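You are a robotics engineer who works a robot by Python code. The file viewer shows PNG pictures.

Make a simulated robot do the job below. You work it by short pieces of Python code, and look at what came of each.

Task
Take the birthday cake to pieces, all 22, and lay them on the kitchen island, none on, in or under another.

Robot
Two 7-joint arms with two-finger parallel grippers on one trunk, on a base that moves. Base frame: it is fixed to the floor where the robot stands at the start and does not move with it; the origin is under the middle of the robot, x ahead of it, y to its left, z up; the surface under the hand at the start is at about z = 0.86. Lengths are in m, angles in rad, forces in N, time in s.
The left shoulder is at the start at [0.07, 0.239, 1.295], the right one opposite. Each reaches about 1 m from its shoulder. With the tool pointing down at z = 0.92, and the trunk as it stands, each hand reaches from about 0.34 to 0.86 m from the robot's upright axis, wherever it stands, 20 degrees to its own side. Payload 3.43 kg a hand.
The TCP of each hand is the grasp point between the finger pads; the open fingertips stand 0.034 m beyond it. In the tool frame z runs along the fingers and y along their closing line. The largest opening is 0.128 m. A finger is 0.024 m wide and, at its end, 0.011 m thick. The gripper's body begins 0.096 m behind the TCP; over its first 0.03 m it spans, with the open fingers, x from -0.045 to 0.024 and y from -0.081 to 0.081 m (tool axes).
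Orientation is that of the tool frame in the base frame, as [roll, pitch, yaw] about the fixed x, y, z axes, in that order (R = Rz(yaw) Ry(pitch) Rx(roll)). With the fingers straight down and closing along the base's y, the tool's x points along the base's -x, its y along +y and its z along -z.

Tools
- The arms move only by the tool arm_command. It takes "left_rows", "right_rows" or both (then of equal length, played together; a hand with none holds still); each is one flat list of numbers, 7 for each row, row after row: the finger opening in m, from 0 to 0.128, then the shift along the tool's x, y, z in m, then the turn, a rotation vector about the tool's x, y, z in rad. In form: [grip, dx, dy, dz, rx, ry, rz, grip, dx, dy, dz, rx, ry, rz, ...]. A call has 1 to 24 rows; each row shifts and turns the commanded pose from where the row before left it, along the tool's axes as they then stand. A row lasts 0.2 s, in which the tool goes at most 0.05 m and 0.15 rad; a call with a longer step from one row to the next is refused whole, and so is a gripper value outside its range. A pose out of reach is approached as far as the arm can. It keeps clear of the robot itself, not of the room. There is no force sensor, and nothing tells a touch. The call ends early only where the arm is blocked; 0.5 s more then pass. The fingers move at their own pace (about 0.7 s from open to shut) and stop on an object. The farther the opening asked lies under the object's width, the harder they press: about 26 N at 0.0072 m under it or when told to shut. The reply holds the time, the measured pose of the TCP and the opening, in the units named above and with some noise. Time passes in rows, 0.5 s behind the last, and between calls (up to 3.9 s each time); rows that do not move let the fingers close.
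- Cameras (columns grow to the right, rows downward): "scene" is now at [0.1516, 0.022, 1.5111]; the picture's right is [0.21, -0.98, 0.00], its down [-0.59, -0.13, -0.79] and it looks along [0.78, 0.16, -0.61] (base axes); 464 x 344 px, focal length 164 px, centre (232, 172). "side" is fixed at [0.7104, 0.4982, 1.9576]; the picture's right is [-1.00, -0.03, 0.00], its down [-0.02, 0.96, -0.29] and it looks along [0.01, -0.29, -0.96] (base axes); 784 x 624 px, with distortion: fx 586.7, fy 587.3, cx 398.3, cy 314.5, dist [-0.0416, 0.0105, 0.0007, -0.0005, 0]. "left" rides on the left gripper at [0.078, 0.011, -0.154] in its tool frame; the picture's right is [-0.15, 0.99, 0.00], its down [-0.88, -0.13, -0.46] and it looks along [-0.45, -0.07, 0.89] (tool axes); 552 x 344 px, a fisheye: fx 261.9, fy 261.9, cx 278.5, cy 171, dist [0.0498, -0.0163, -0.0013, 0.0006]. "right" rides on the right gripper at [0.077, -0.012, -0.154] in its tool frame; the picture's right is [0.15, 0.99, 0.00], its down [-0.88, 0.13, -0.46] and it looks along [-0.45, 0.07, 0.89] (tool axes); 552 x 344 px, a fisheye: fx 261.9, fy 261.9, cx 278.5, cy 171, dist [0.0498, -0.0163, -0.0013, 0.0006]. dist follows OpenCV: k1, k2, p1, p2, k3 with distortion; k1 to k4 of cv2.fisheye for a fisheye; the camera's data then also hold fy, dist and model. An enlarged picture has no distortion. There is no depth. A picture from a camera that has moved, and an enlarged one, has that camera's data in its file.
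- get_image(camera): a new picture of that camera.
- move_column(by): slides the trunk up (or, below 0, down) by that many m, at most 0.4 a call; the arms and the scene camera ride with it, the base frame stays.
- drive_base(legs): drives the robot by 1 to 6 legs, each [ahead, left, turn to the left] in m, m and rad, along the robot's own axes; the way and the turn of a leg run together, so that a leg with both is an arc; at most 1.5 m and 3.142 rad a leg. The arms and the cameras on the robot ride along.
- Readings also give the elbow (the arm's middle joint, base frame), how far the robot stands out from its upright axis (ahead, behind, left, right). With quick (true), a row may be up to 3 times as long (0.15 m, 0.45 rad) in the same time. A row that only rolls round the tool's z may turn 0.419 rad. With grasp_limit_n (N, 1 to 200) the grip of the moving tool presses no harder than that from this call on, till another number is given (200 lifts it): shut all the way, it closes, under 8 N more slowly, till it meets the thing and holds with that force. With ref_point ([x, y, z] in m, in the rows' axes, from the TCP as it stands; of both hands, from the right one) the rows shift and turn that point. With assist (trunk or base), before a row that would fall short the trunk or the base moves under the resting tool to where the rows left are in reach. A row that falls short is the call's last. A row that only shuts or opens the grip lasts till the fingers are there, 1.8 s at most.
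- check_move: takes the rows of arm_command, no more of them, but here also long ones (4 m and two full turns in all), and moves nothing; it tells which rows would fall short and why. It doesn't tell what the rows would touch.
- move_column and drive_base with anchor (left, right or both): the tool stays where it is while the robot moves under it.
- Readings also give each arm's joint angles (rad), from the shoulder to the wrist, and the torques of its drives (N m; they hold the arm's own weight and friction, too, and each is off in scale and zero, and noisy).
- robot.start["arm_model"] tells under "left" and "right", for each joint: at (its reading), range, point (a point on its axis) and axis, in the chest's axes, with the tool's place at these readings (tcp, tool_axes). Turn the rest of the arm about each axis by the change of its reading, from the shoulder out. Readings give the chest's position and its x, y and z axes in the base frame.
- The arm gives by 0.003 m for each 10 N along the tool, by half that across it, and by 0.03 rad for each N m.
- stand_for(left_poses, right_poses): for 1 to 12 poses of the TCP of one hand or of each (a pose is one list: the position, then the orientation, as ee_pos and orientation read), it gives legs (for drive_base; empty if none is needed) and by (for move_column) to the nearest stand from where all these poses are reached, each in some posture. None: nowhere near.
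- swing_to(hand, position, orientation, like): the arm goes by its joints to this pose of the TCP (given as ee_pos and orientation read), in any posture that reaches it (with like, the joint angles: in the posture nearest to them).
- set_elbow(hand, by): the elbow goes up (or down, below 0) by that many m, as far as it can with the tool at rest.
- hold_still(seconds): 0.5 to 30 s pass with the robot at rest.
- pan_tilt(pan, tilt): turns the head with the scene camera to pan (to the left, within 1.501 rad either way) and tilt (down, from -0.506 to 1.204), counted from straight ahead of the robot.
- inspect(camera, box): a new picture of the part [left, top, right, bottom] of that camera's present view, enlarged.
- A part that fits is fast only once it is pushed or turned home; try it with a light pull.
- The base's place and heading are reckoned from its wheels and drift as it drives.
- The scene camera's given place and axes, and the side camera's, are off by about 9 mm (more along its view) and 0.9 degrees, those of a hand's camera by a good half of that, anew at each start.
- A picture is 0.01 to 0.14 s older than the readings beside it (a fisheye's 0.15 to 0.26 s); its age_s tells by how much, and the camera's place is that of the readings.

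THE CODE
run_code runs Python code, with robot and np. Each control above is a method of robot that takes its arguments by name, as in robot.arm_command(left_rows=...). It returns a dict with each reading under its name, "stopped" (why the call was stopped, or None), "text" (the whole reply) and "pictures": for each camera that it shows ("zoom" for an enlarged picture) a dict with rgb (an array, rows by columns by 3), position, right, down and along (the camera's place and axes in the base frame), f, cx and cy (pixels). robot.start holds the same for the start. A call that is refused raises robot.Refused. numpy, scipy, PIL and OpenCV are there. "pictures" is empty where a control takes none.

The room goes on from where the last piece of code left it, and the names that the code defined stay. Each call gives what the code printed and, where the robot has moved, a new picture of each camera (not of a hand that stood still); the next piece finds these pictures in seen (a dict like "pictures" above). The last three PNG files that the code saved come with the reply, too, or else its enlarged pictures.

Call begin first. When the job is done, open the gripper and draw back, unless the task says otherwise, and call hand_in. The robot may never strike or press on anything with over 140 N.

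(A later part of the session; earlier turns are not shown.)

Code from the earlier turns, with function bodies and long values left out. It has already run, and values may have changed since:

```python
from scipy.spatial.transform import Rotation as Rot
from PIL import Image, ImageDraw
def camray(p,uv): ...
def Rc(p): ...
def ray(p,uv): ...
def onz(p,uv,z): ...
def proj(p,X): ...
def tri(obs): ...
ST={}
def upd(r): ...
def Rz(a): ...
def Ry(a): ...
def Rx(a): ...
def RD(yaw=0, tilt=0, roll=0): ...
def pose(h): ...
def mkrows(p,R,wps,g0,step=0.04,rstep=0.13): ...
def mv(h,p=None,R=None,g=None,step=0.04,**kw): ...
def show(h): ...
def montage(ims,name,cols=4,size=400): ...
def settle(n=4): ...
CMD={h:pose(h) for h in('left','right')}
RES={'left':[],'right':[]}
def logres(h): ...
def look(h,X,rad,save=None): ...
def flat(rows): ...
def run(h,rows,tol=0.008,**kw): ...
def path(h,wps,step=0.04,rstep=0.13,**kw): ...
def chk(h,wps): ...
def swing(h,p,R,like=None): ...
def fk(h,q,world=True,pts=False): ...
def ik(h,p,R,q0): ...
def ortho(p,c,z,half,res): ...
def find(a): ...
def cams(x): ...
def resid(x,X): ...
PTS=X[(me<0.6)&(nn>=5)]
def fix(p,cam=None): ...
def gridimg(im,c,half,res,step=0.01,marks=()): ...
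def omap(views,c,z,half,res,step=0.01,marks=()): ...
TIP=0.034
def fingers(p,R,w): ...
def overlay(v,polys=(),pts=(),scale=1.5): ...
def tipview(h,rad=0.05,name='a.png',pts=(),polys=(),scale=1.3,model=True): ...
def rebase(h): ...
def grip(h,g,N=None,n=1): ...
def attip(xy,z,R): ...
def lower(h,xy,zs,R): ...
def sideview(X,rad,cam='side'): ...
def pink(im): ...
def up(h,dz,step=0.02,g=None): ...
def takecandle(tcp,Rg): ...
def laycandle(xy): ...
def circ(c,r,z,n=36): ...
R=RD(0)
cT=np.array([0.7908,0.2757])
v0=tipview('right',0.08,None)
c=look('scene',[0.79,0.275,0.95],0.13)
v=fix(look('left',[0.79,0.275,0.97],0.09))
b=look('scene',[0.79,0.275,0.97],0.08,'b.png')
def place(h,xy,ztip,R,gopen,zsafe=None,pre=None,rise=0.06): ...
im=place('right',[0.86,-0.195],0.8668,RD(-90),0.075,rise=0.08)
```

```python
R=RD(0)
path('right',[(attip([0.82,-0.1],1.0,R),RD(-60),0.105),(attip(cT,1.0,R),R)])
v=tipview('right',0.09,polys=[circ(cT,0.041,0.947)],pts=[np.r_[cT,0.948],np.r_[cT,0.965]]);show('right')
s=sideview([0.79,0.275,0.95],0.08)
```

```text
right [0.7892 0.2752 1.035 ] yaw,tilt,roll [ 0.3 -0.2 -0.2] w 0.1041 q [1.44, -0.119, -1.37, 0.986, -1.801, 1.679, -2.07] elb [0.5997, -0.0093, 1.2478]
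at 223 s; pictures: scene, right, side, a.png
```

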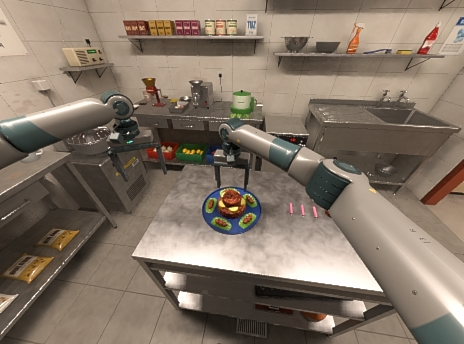

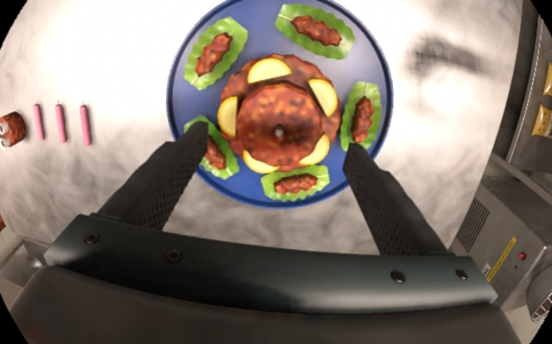

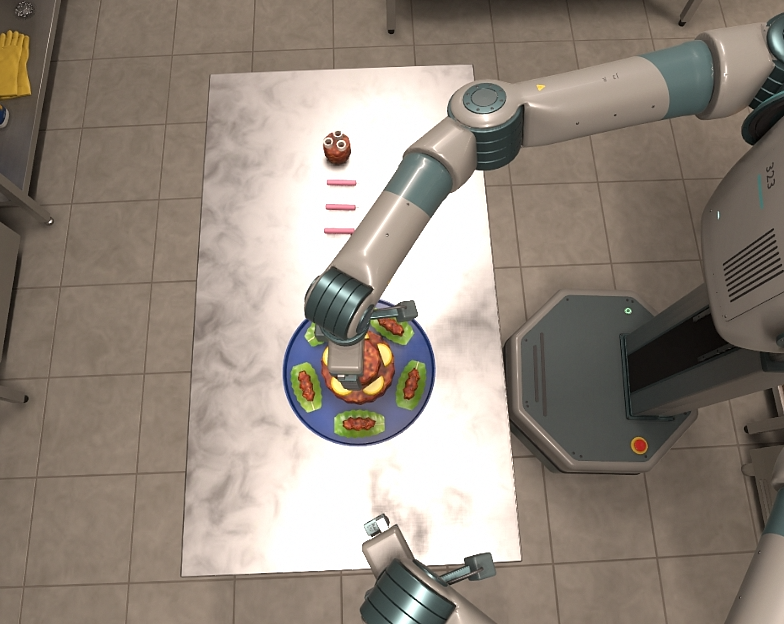

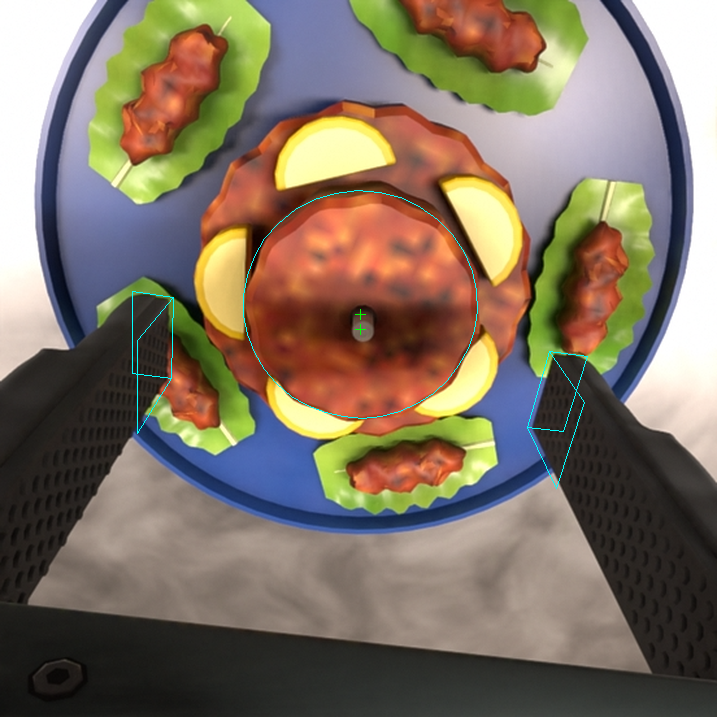

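```python
cM=np.array([0.7918,0.2762])
path('right',[(attip(cM,0.96,R),R,None,0.02),(attip(cM,0.928,R),R,None,0.01)])
print(grip('right',0.0,22,3),RES['right'][-1]*1000,ST['right_joint torques'])
ims=[tipview('right',0.09,None)['rgb']]
for dz in(0.008,0.015,0.02):
    up('right',dz,0.004);print(RES['right'][-1]*1000,ST['right_joint torques'],ST['right_grip_width'])
    ims.append(look('scene',[0.79,0.275,0.94],0.13)['rgb'])
montage(ims,'a.png',2,500)
```

```text
0.0807 [-1.6     0.8     0.7    -1.5929  0.9995  0.5934] [32.22, -5.9, 7.89, 1.63, 0.09, 0.24, -0.1]
[-0.9    -1.     -0.2    -0.5895 -4.0005  1.5915] [33.97, -5.34, 8.86, 1.94, 0.13, 0.24, -0.17] 0.0807
[-1.      0.6     0.1    -0.5895 -4.0005  1.5915] [34.38, -4.3, 9.02, 1.55, 0.08, 0.2, -0.21] 0.0807
[-0.3    -0.2    -0.1    -0.5911 -2.0005  1.5921] [33.99, -6.25, 9.54, 1.23, 0.07, 0.17, -0.21] 0.0807
at 230 s; pictures: scene, right, side, a.png
```

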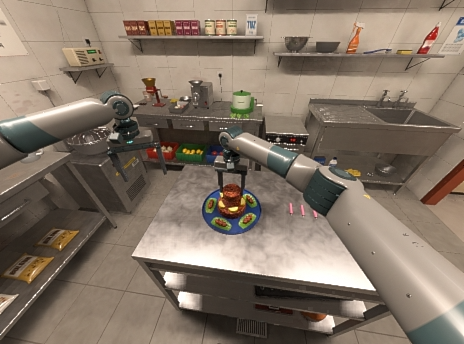

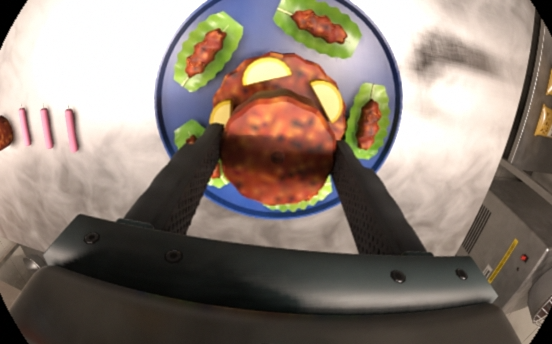

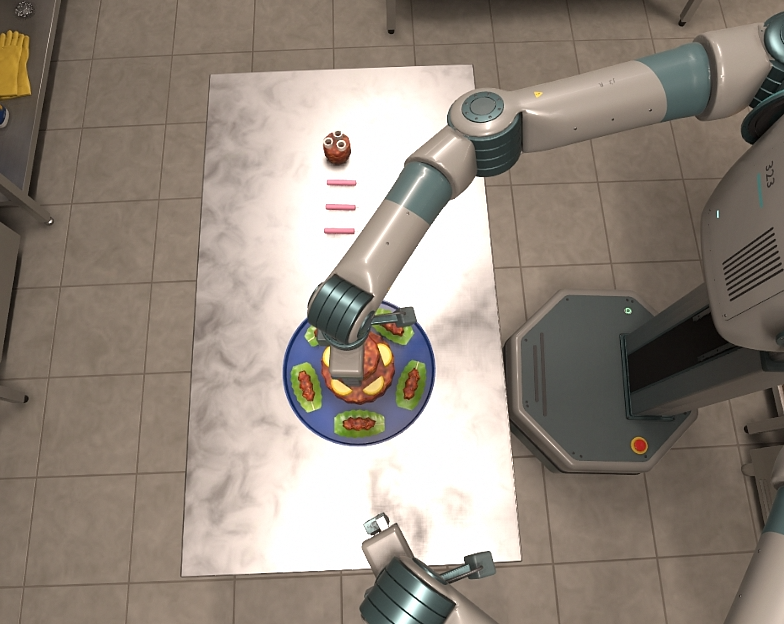

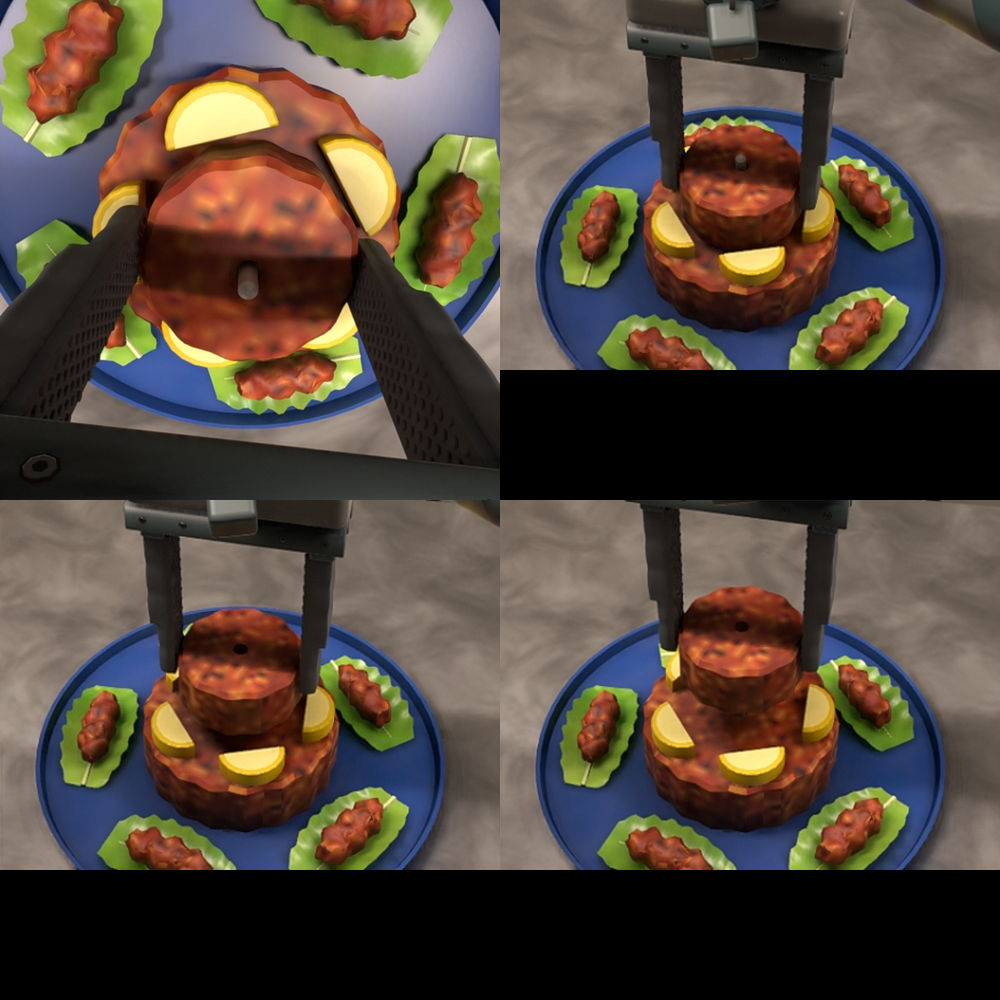

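```python
up('right',0.02,0.005);up('right',0.03,0.015)
b=look('scene',[0.79,0.275,0.96],0.13,'a.png');print(ST['right_grip_width'])
```

```text
0.0807
at 232 s; pictures: scene, right, side, a.png
```

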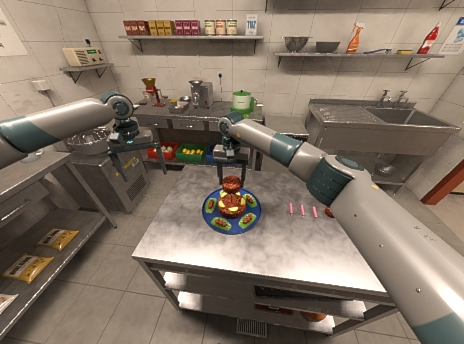

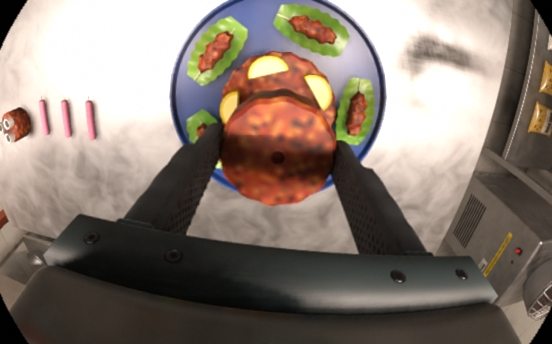

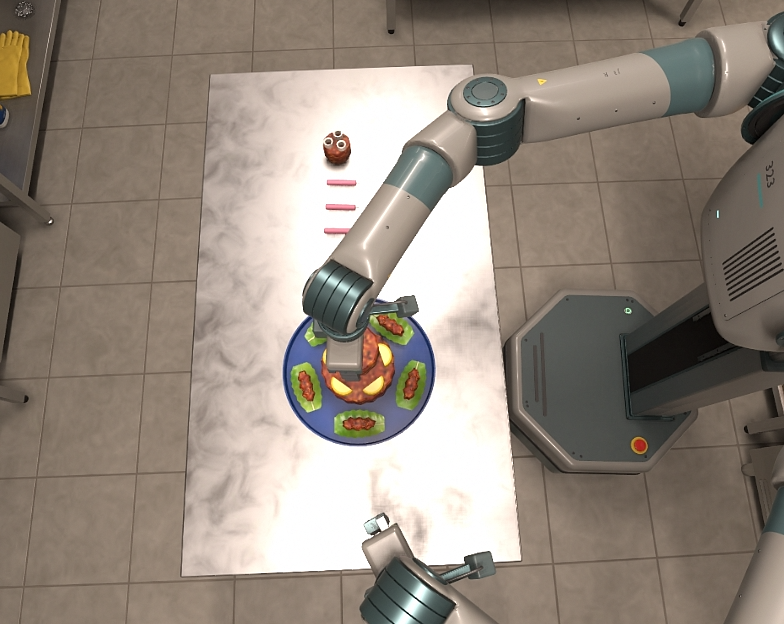

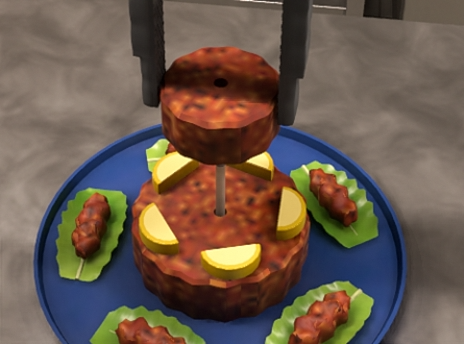

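```python
up('right',0.02,0.015)
b=look('scene',[0.79,0.275,0.96],0.13,'a.png')
```

```text
at 233 s; pictures: scene, right, side, a.png
```

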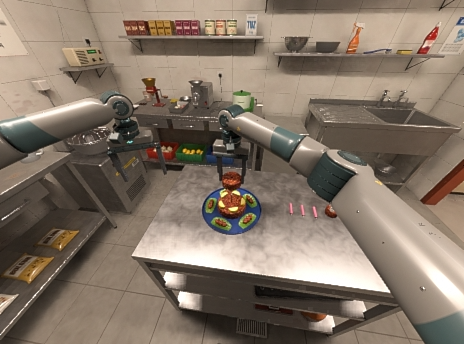

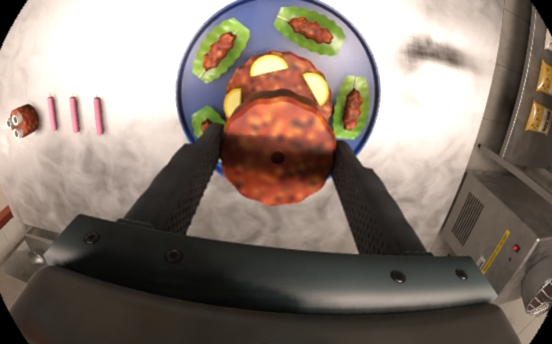

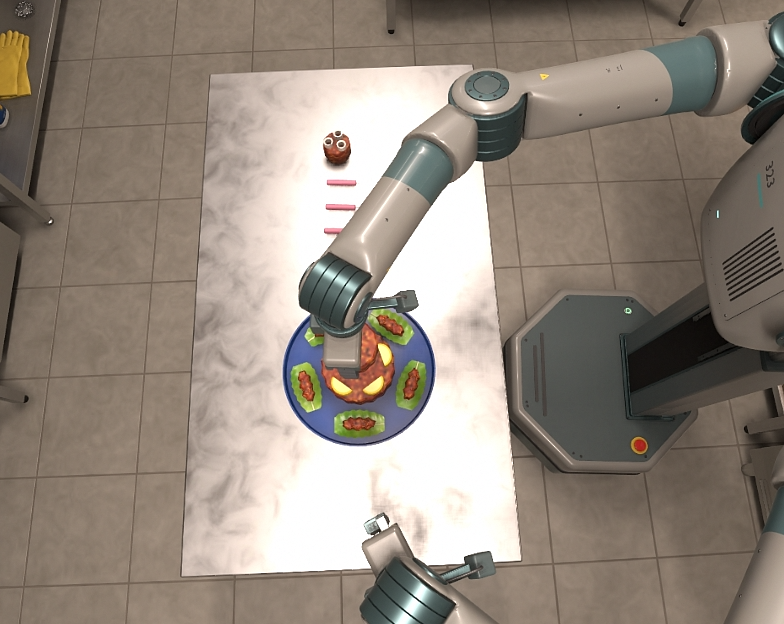

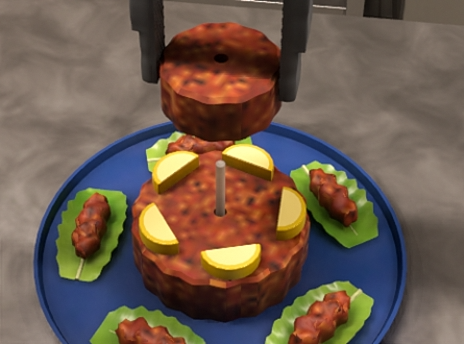

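```python
im=place('right',[0.83,-0.315],0.8782,RD(-90),0.10,rise=0.08)
Image.fromarray(im).save('a.png')
s=sideview([0.79,0.275,0.91],0.09);Image.fromarray(omap([s],cT,0.9225,0.075,0.0002)).save('b.png')
```

```text
0.8822 [ 0.7    -1.4    -0.1    -4.0024  0.5762  8.2025] [30.02, 6.49, 9.28, 1.0, -0.04, 0.12, -0.15]
0.8792 [-0.9    -0.4    -0.4    -4.0024  0.5762  8.2025] [30.61, 5.5, 9.47, 0.69, 0.07, 0.1, -0.11]
0.8782 [ 0.8    -0.4    -0.3    -4.0024  0.5762  8.2025] [30.27, 5.68, 9.35, 0.58, 0.05, 0.08, -0.19]
at 244 s; pictures: scene, right, side, a.png, b.png
```

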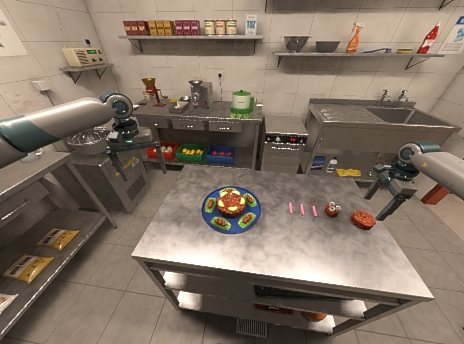

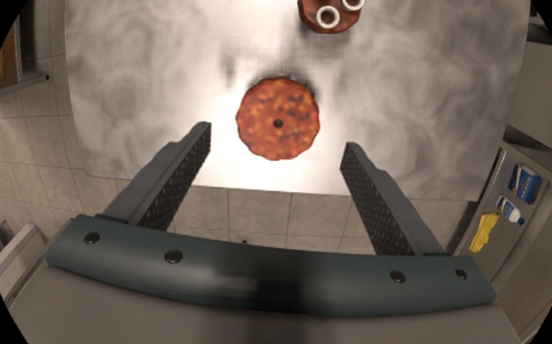

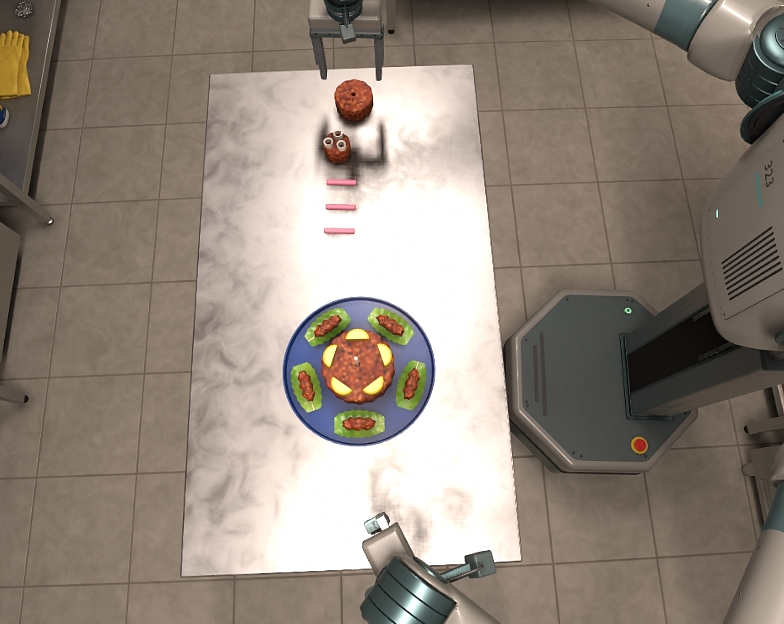

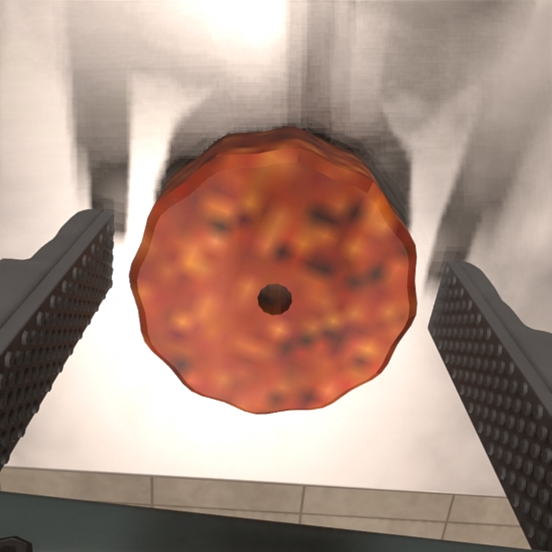

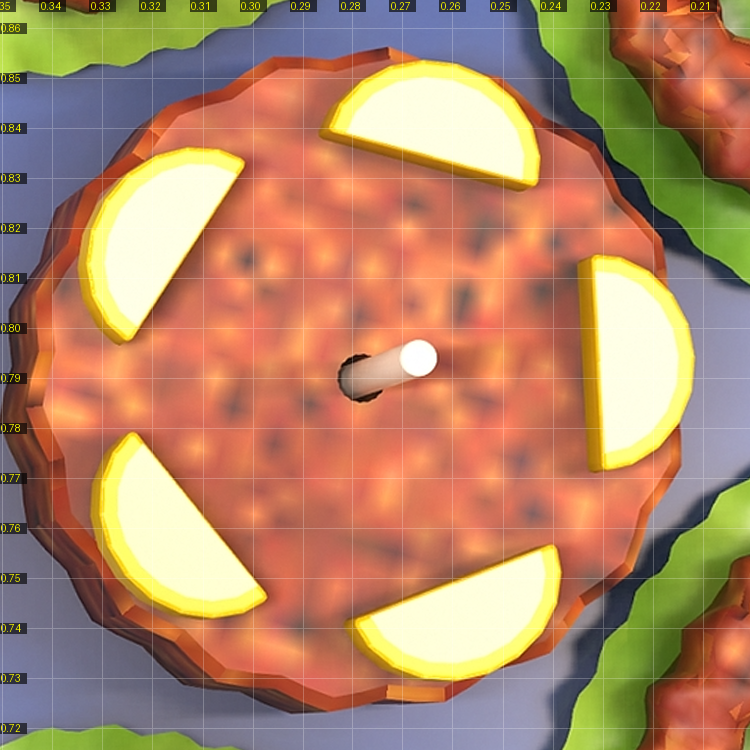

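```python
def px(u,v,c=(0.79,0.27),n=800,res=0.0002): return np.array([c[0]+((n-1)/2-v)*res,c[1]+((n-1)/2-u)*res])
LEM={}
for k,(a,b) in {1:((327,151),(536,206)),2:((242,183),(123,361)),3:((128,453),(265,621)),4:((351,644),(554,565)),5:((590,276),(601,492))}.items():
    a,b=px(*a),px(*b);m=(a+b)/2;t=(b-a)/np.linalg.norm(b-a);n=np.array([t[1],-t[0]]);n*=np.sign(n@(m-cT))
    LEM[k]=(m+n*0.0098,np.degrees(np.arctan2(n[1],n[0])));print(k,LEM[k])
def pick(h,xy,ztip,yaw,gopen,N,wrange,zsafe=1.0,pre=None,lift=None):
    R=RD(yaw);p,Rn=CMD[h];t=p+Rn[:,2]*TIP
    wp=[] if t[2]>=zsafe-0.001 else [(attip(t[:2],zsafe,Rn),Rn)]
    path(h,wp+(pre or [])+[(attip(xy,zsafe,R),R,gopen),(attip(xy,ztip+0.03,R),R,None,0.025)])
    path(h,[(attip(xy,ztip,R),R,None,0.008)])
    e=RES[h][-1]*1000
    a=tipview(h,0.06,None)
    w=grip(h,0.0,N,3);print('pick res',e,'w',w)
    b=tipview(h,0.06,None)
    if not wrange[0]<w<wrange[1]:
        montage([a['rgb'],b['rgb']],'a.png',2,500);raise RuntimeError('width')
    path(h,[(attip(xy,ztip+0.012,R),R,None,0.005),(attip(xy,lift or zsafe,R),R,None,0.025)])
    c=tipview(h,0.06,None);print('w after lift',ST[h+'_grip_width'])
    return [a['rgb'],b['rgb'],c['rgb']]
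ims=pick('right',LEM[5][0],0.9125,LEM[5][1]+90,0.036,10,(0.015,0.024),pre=[(attip([0.8,0.0],1.0,RD(-45)),RD(-45),0.036)])
montage(ims,'a.png',3,500)
```

```text
1 (array([0.8437, 0.2611]), np.float64(-14.743562836470748))
2 (array([0.8209, 0.3215]), np.float64(56.23571518455429))
3 (array([0.7563, 0.3182]), np.float64(129.19642450415196))
4 (array([0.7399, 0.2558]), np.float64(-158.7358753394478))
5 (array([0.7936, 0.221 ]), np.float64(-87.08467788335747))
pick res [-1.6984  1.1873  0.7     0.6992 -1.9653  5.7113] w 0.0192
w after lift 0.0192
at 254 s; pictures: scene, right, side, a.png
```

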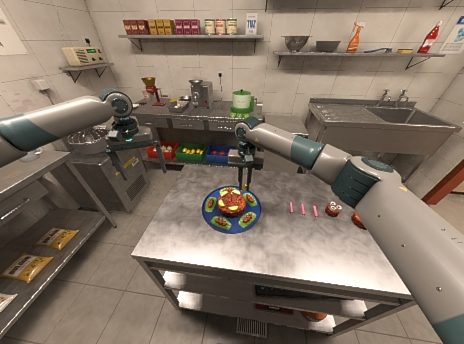

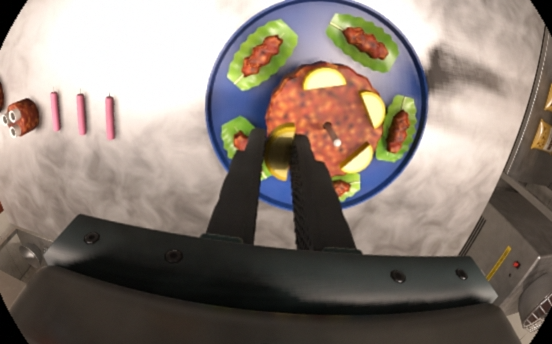

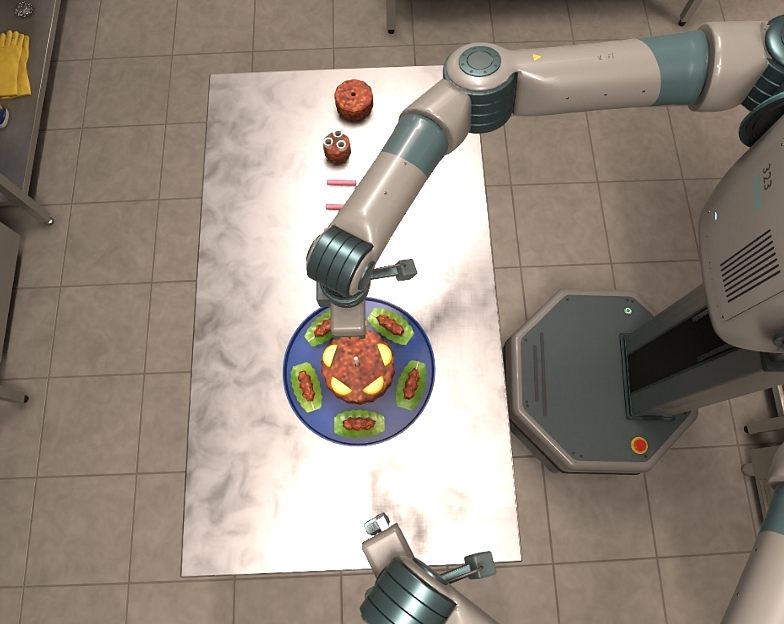

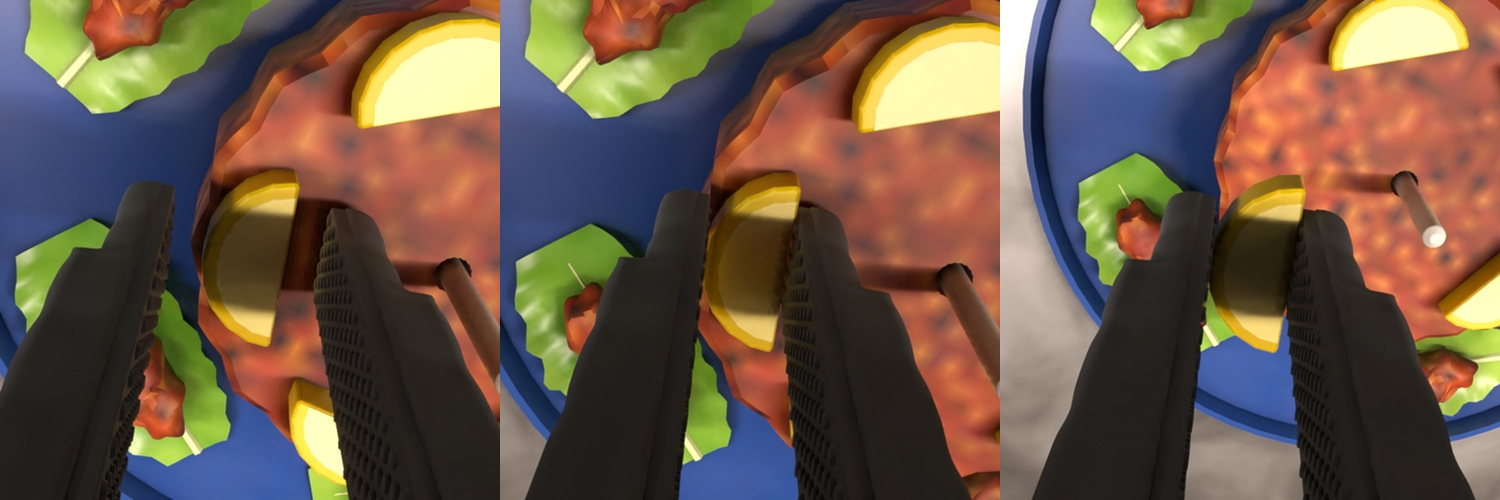

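```python
ims=[place('right',[0.74,-0.145],0.863,RD(-90),0.034)]
ims+=pick('right',LEM[4][0],0.9125,LEM[4][1]+90,0.036,10,(0.015,0.024))[1:]
ims+=[place('right',[0.68,-0.145],0.863,RD(-90),0.034)]
ims+=pick('right',LEM[3][0],0.9125,LEM[3][1]-90,0.036,10,(0.015,0.024))[1:]
ims+=[place('right',[0.62,-0.145],0.863,RD(-90),0.034)]
montage(ims,'a.png',4,380)
```

```text
0.8670 [-0.3     0.     -0.3     1.9919  1.6028 10.2053] [26.64, 5.72, 10.22, 1.27, 0.03, 0.06, -0.09]
0.8640 [ 0.5    -1.3     1.1     1.9919  1.6028 10.2053] [26.5, 4.31, 10.02, 1.89, -0.08, 0.07, -0.12]
0.8630 [ 0.8    -1.2     0.4     1.9919  1.6028 10.2053] [26.71, 4.22, 9.87, 0.82, 0.03, 0.13, -0.2]
pick res [-2.7672  0.8541  0.8    -2.4434  0.7527  5.0731] w 0.0193
w after lift 0.0193
0.8670 [ 0.5    -1.1    -0.4    -2.9906 -2.6034  7.2076] [23.7, 5.76, 9.2, 1.07, -0.09, 0.07, -0.21]
0.8640 [ 0.4    -0.3    -0.1    -2.9906 -2.6034  7.2076] [23.52, 6.02, 9.78, 1.28, -0.06, 0.07, -0.17]
0.8630 [ 0.3    -0.3     0.8    -2.9834 -4.6034  7.2105] [23.7, 6.88, 9.79, 1.74, 0.04, 0.16, -0.11]
pick res [-2.6066 -1.5948  1.5     4.6803 -0.0416  5.4914] w 0.0193
w after lift 0.0193
0.8670 [-0.7    -0.6     0.2     3.0021 -0.5818  7.2028] [21.26, 7.37, 9.67, 2.07, -0.12, 0.04, -0.14]
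0.8640 [ 0.5    -1.4     1.5     3.0021 -0.5818  7.2028] [20.97, 7.62, 9.86, 1.89, -0.13, 0.09, -0.25]
0.8630 [-0.3    -0.1    -0.2     3.0021 -0.5818  7.2028] [20.83, 6.63, 9.21, 1.46, -0.14, 0.07, -0.13]
at 305 s; pictures: scene, right, side, a.png
```

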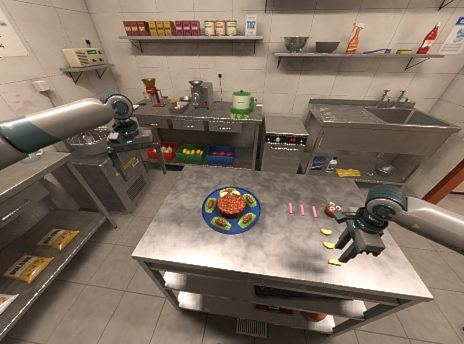

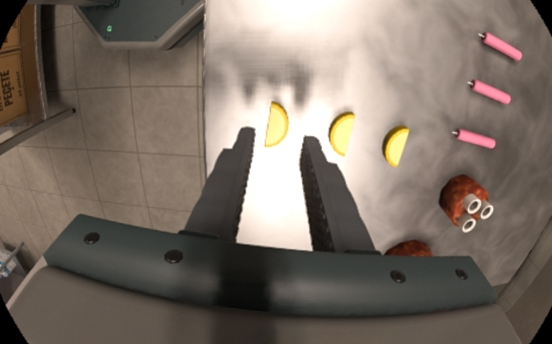

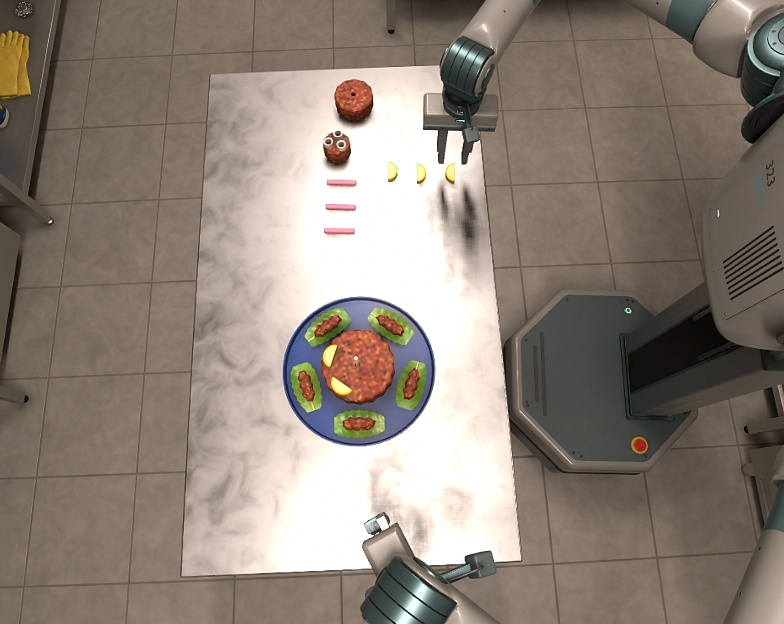

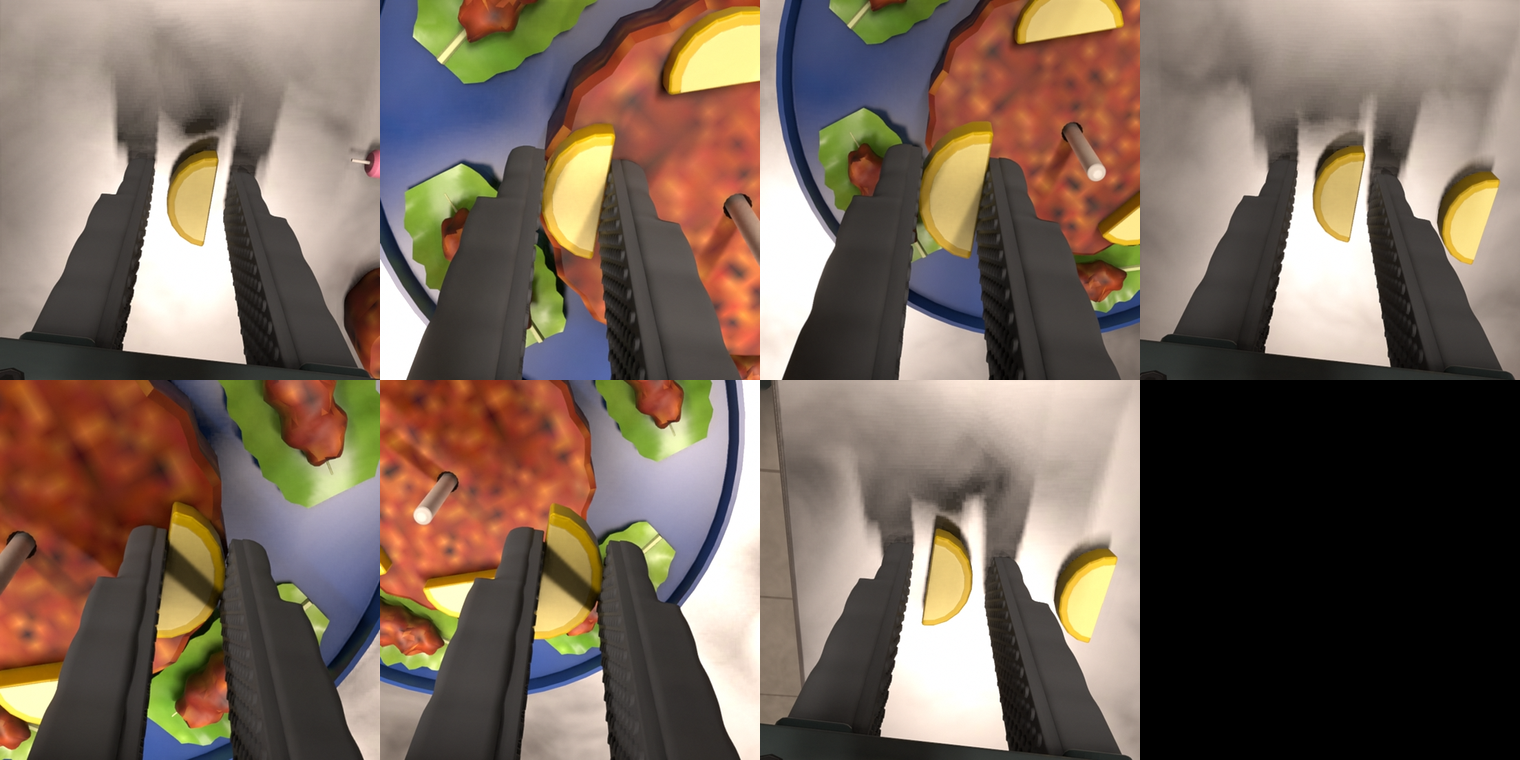

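```python
_run=run
AUTO=[True]
def run(h,rows,**kw):
    r=_run(h,rows,**kw)
    if AUTO[0] and any(np.abs(q[1:]).max()>0.006 for q in np.array(rows)):
        e=RES[h][-1]*0.3;p,R=CMD[h];CMD[h]=(p+e[:3],Rot.from_rotvec(e[3:]).as_matrix()@R)
    return r
RES['right']=RES['right'][-6:];rebase('right')
up('right',0.06)
ims=pick('left',LEM[1][0],0.9125,LEM[1][1]+90,0.036,10,(0.015,0.024))[:2]
ims+=[place('left',[0.575,0.55],0.863,RD(90),0.034)]
ims+=pick('left',LEM[2][0],0.9125,LEM[2][1]-90,0.036,10,(0.015,0.024))[:2]
ims+=[place('left',[0.575,0.47],0.863,RD(90),0.034)]
montage(ims,'a.png',3,380)
KOF={}
for k,(a,b) in {1:((270,210),(455,145)),2:((685,205),(810,362)),3:((818,598),(708,765)),4:((296,802),(492,850)),5:((137,418),(148,612))}.items():
    a,b=px(*a,n=1000,res=.0003),px(*b,n=1000,res=.0003);m=(a+b)/2;t=(b-a)/np.linalg.norm(b-a);n=np.array([t[1],-t[0]]);n*=np.sign(n@(m-cT))
    KOF[k]=(m,np.degrees(np.arctan2(n[1],n[0])));print(k,KOF[k])
im=Image.new('RGB',(1100,800),'white');d=ImageDraw.Draw(im)
for y0 in(380,780):
    for z in np.arange(0.860,0.891,0.002): y=y0-(z-0.86)*11000;d.line([0,y,1100,y],fill=(220,220,220));d.text((0,y-10),'%.3f'%z,fill='black')
for q in np.arange(-0.05,0.051,0.005): d.line([550+q*10000,0,550+q*10000,800],fill=(220,220,220));d.text((550+q*10000,785),'%.3f'%q,fill='black')
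for k,(m,az) in KOF.items():
    n=np.array([np.cos(np.radians(az)),np.sin(np.radians(az))]);t=np.array([-n[1],n[0]])
    for p in PTS:
        a,b=(p[:2]-m)@n,(p[:2]-m)@t
        if abs(a)<0.03 and abs(b)<0.05 and p[2]<0.892:
            col='red' if abs(b)<0.015 else 'orange' if abs(b)<0.031 else 'blue'
            u,v=550+a*10000,380-(p[2]-0.86)*11000;d.ellipse([u-2,v-2,u+2,v+2],fill=col)
            col='red' if abs(a)<0.006 else 'orange' if abs(a)<0.014 else 'blue'
            u,v=550+b*10000,780-(p[2]-0.86)*11000;d.ellipse([u-2,v-2,u+2,v+2],fill=col)
im.save('b.png')
```

```text
rebase right [-0.0167 -0.6333  0.7     2.6647  0.6759  6.8709]
pick res [-1.8773 -0.306   0.2    -1.6301 -2.2505 -2.8787] w 0.0196
w after lift 0.0196
0.8670 [ 0.1    -0.8    -1.9     0.0005 -0.5927  1.7963] [14.81, 4.94, 7.78, 0.35, -0.2, 0.35, 0.08]
0.8640 [-2.1    -2.4    -0.2    -1.0014  1.5918  1.7955] [14.78, 4.63, 7.97, 0.35, -0.22, 0.37, 0.04]
0.8630 [-0.7    -0.6    -0.5     0.0005 -0.5927  1.7963] [15.3, 5.23, 7.99, 0.93, -0.12, 0.19, 0.11]
pick res [ 0.1534  0.253   0.4     1.3239 -0.8854 -0.2947] w 0.0192
w after lift 0.0192
0.8670 [-0.1    -0.5    -1.2    -2.0002  0.5919  0.7957] [16.86, 4.28, 7.75, 1.34, -0.21, 0.37, 0.1]
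0.8640 [-1.5    -0.5     0.1    -2.0002  0.5919  0.7957] [16.91, 3.54, 7.86, 0.84, -0.2, 0.36, 0.1]
0.8630 [-0.4    -1.1     0.3    -2.0002  0.5919  0.7957] [16.78, 3.53, 7.69, 0.77, -0.2, 0.38, 0.08]
1 (array([0.8866, 0.3111]), np.float64(19.358994175694686))
2 (array([0.8548, 0.1956]), np.float64(-51.47395596867232))
3 (array([0.7354, 0.191 ]), np.float64(-123.37220238481375))
4 (array([0.6921, 0.3016]), np.float64(166.2392148882088))
5 (array([0.7853, 0.3771]), np.float64(93.2452549038902))
at 346 s; pictures: scene, right, left, side, a.png, b.png
```

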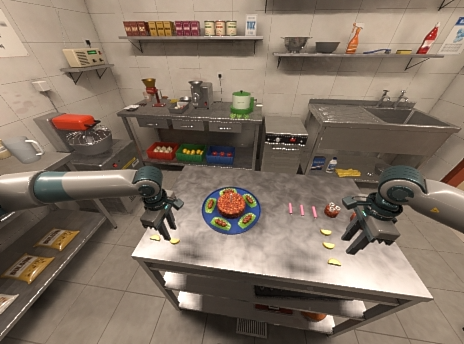

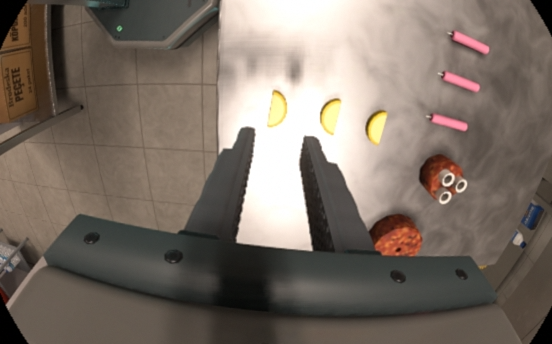

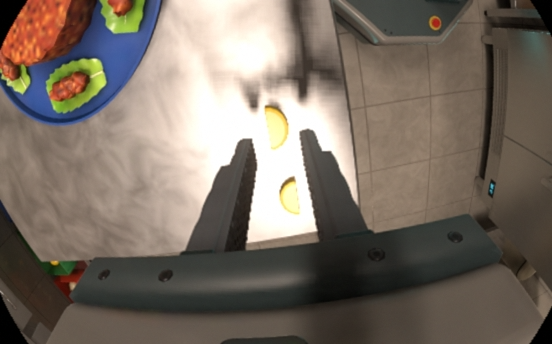

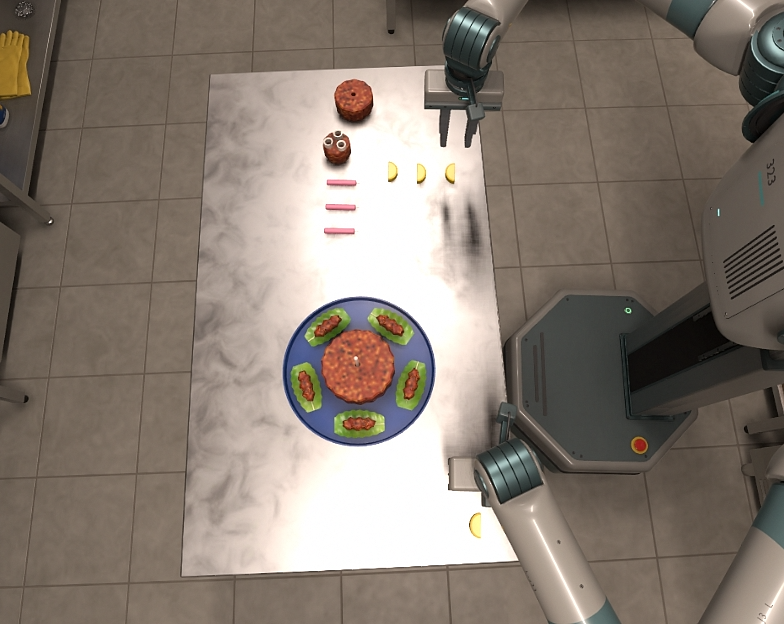

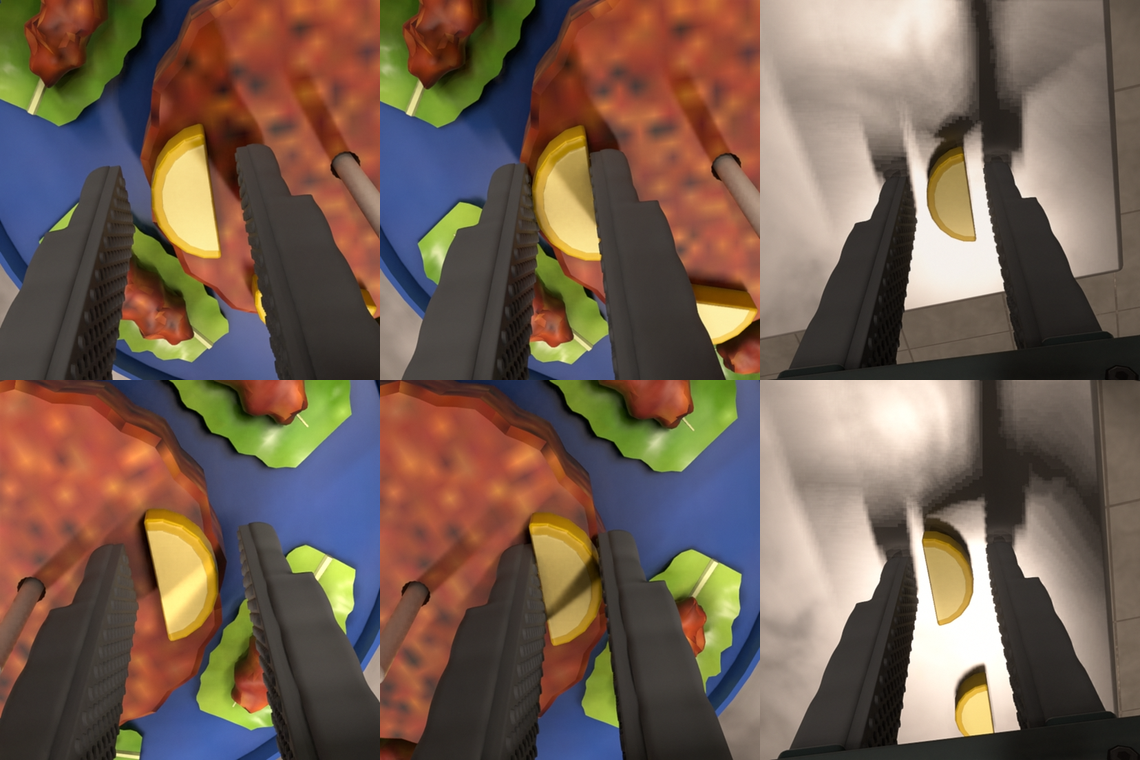

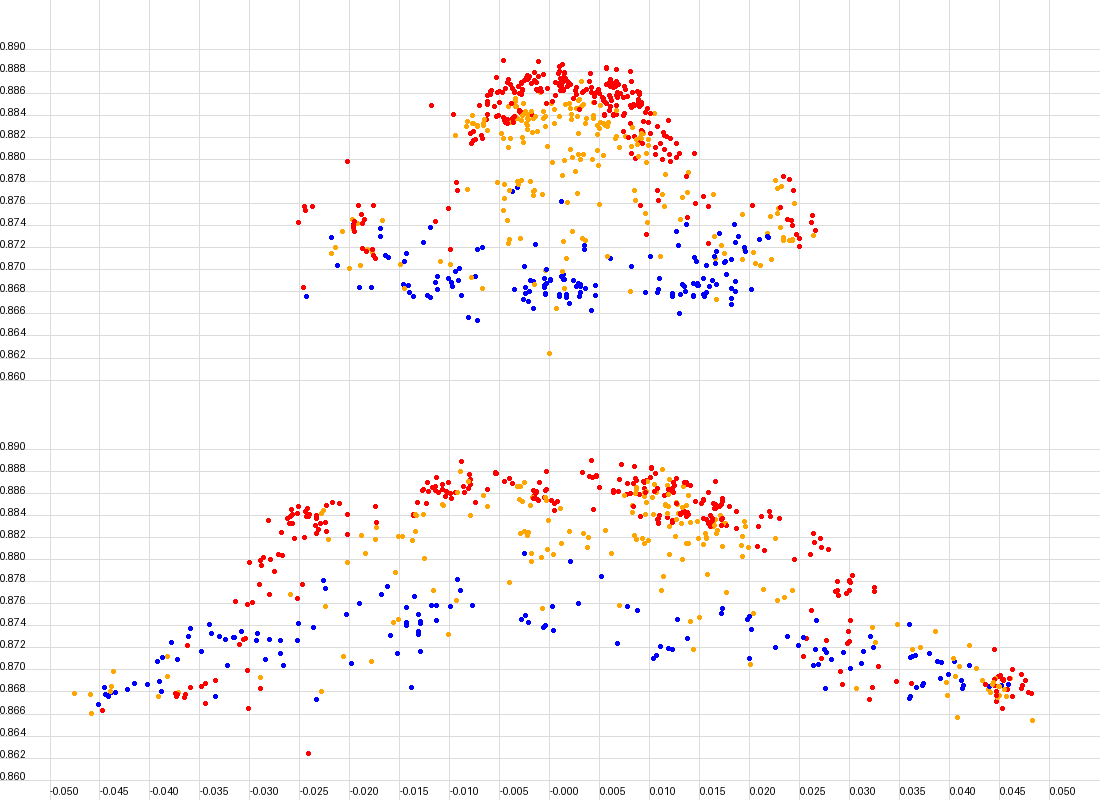

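```python
def nvec(az): return np.array([np.cos(np.radians(az)),np.sin(np.radians(az))])
up('left',0.08)
m,az=KOF[3]
ims=pick('right',m+nvec(az)*0.0008,0.876,az+90,0.034,10,(0.016,0.028),zsafe=0.99)
montage(ims,'a.png',3,500)
b=look('scene',[0.735,0.19,0.93],0.13,'b.png')
```

```text
pick res [ 0.6401  0.7181  0.3    -4.2051 -5.611  -5.1392] w 0.0244
w after lift 0.0243
at 356 s; pictures: scene, right, left, side, a.png, b.png
```

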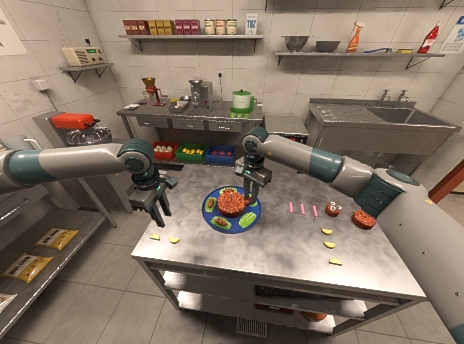

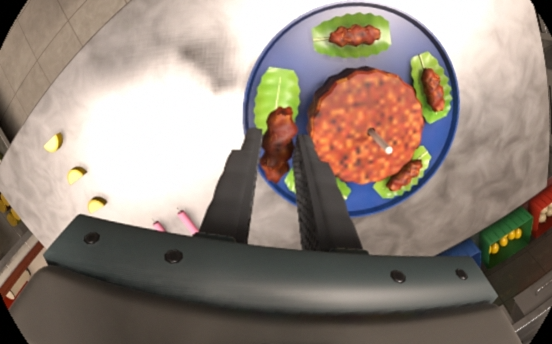

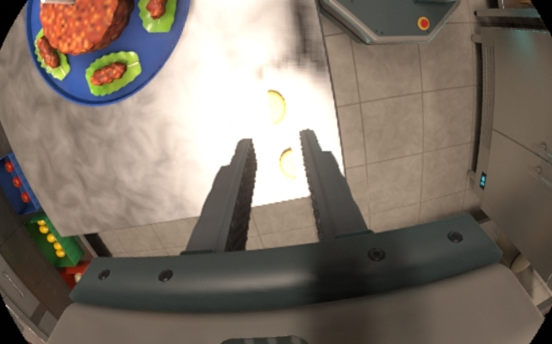

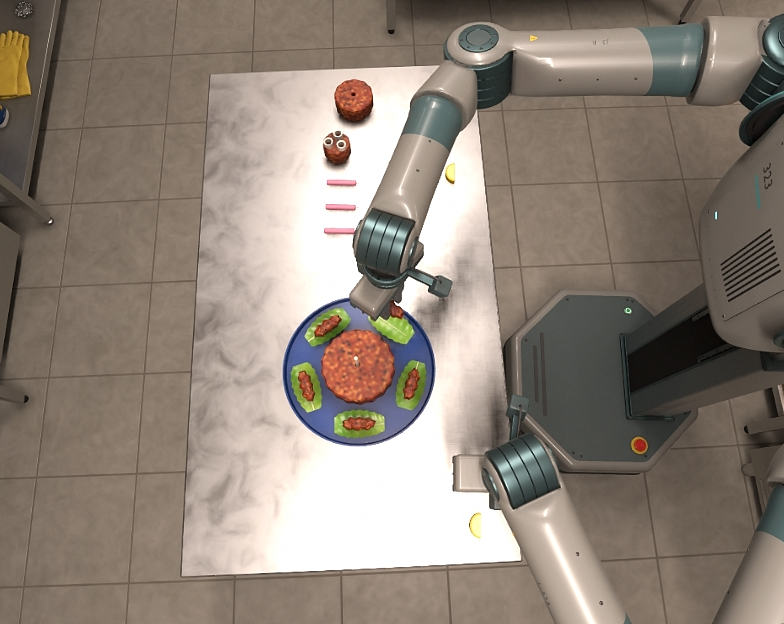

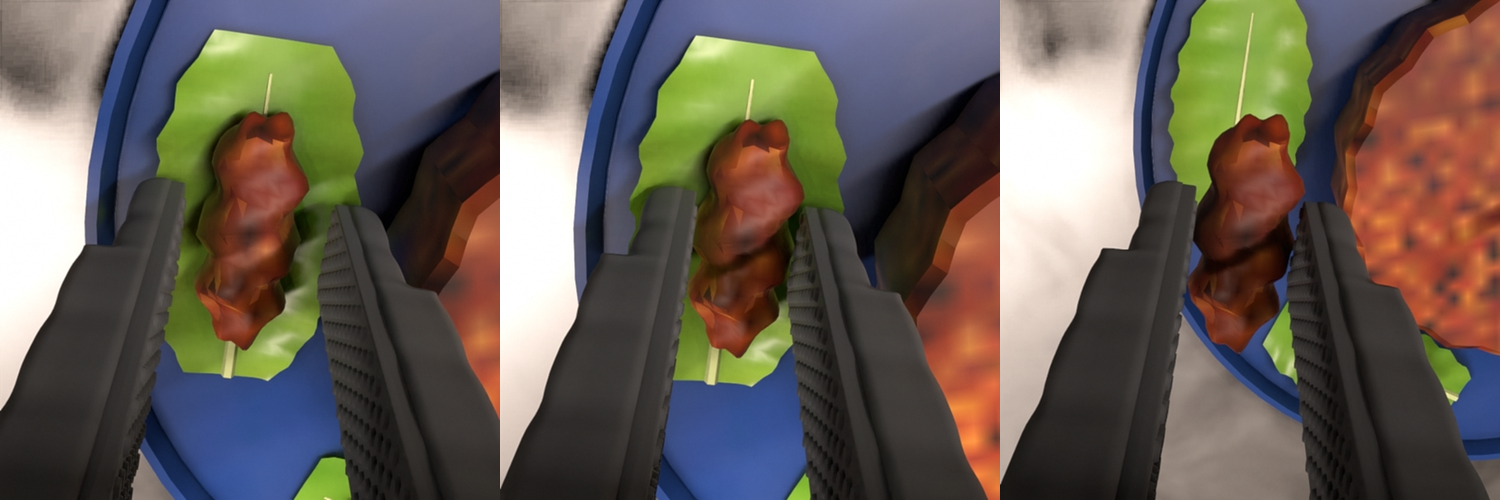

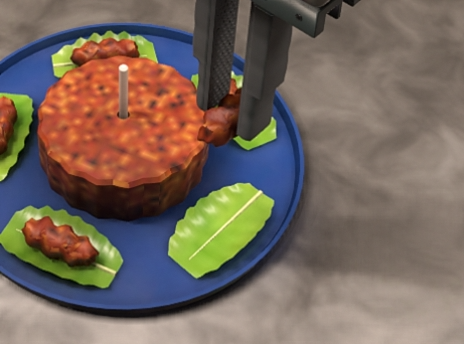

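```python
ims=[place('right',[0.74,-0.232],0.869,RD(-90),0.04)]
m,az=KOF[4]
ims+=pick('right',m+nvec(az)*0.0008,0.876,az-270,0.035,10,(0.016,0.028),zsafe=0.99)[1:]
ims+=[place('right',[0.68,-0.232],0.869,RD(-90),0.04)]
m,az=KOF[2]
print(chk('right',[(attip(m,0.99,RD(az-90)),RD(az-90)),(attip(m,0.876,RD(az-90)),RD(az-90))]))
montage(ims,'a.png',4,380)
```

```text
0.8730 [-1.     -1.5    -0.9     5.0029 -2.5871  2.1972] [24.99, 6.62, 9.87, 0.71, -0.05, 0.09, -0.11]
0.8700 [ 0.5    -0.6    -0.2     5.0029 -2.5871  2.1972] [25.31, 6.73, 9.79, 1.64, 0.0, 0.1, -0.21]
0.8690 [-0.4    -0.3    -1.2     5.0029 -2.5871  2.1972] [25.46, 7.16, 9.99, 0.64, -0.02, 0.04, -0.23]
pick res [-0.173  -0.8403  1.7    -1.7997  1.0546 -3.6259] w 0.0243
w after lift 0.0243
0.8730 [ 1.1    -0.2     0.1    -0.0049 -2.5927 -3.7963] [22.55, 8.72, 10.05, 0.89, -0.08, 0.09, -0.23]
0.8700 [ 1.      1.4     1.1    -0.0049 -2.5927 -3.7963] [22.09, 8.47, 10.22, 1.27, -0.08, 0.07, -0.19]
0.8690 [-0.2     0.8     0.4    -0.0049 -2.5927 -3.7963] [22.7, 7.58, 9.36, 1.52, -0.08, 0.12, -0.08]
every row is in reach
at 386 s; pictures: scene, right, side, a.png
```

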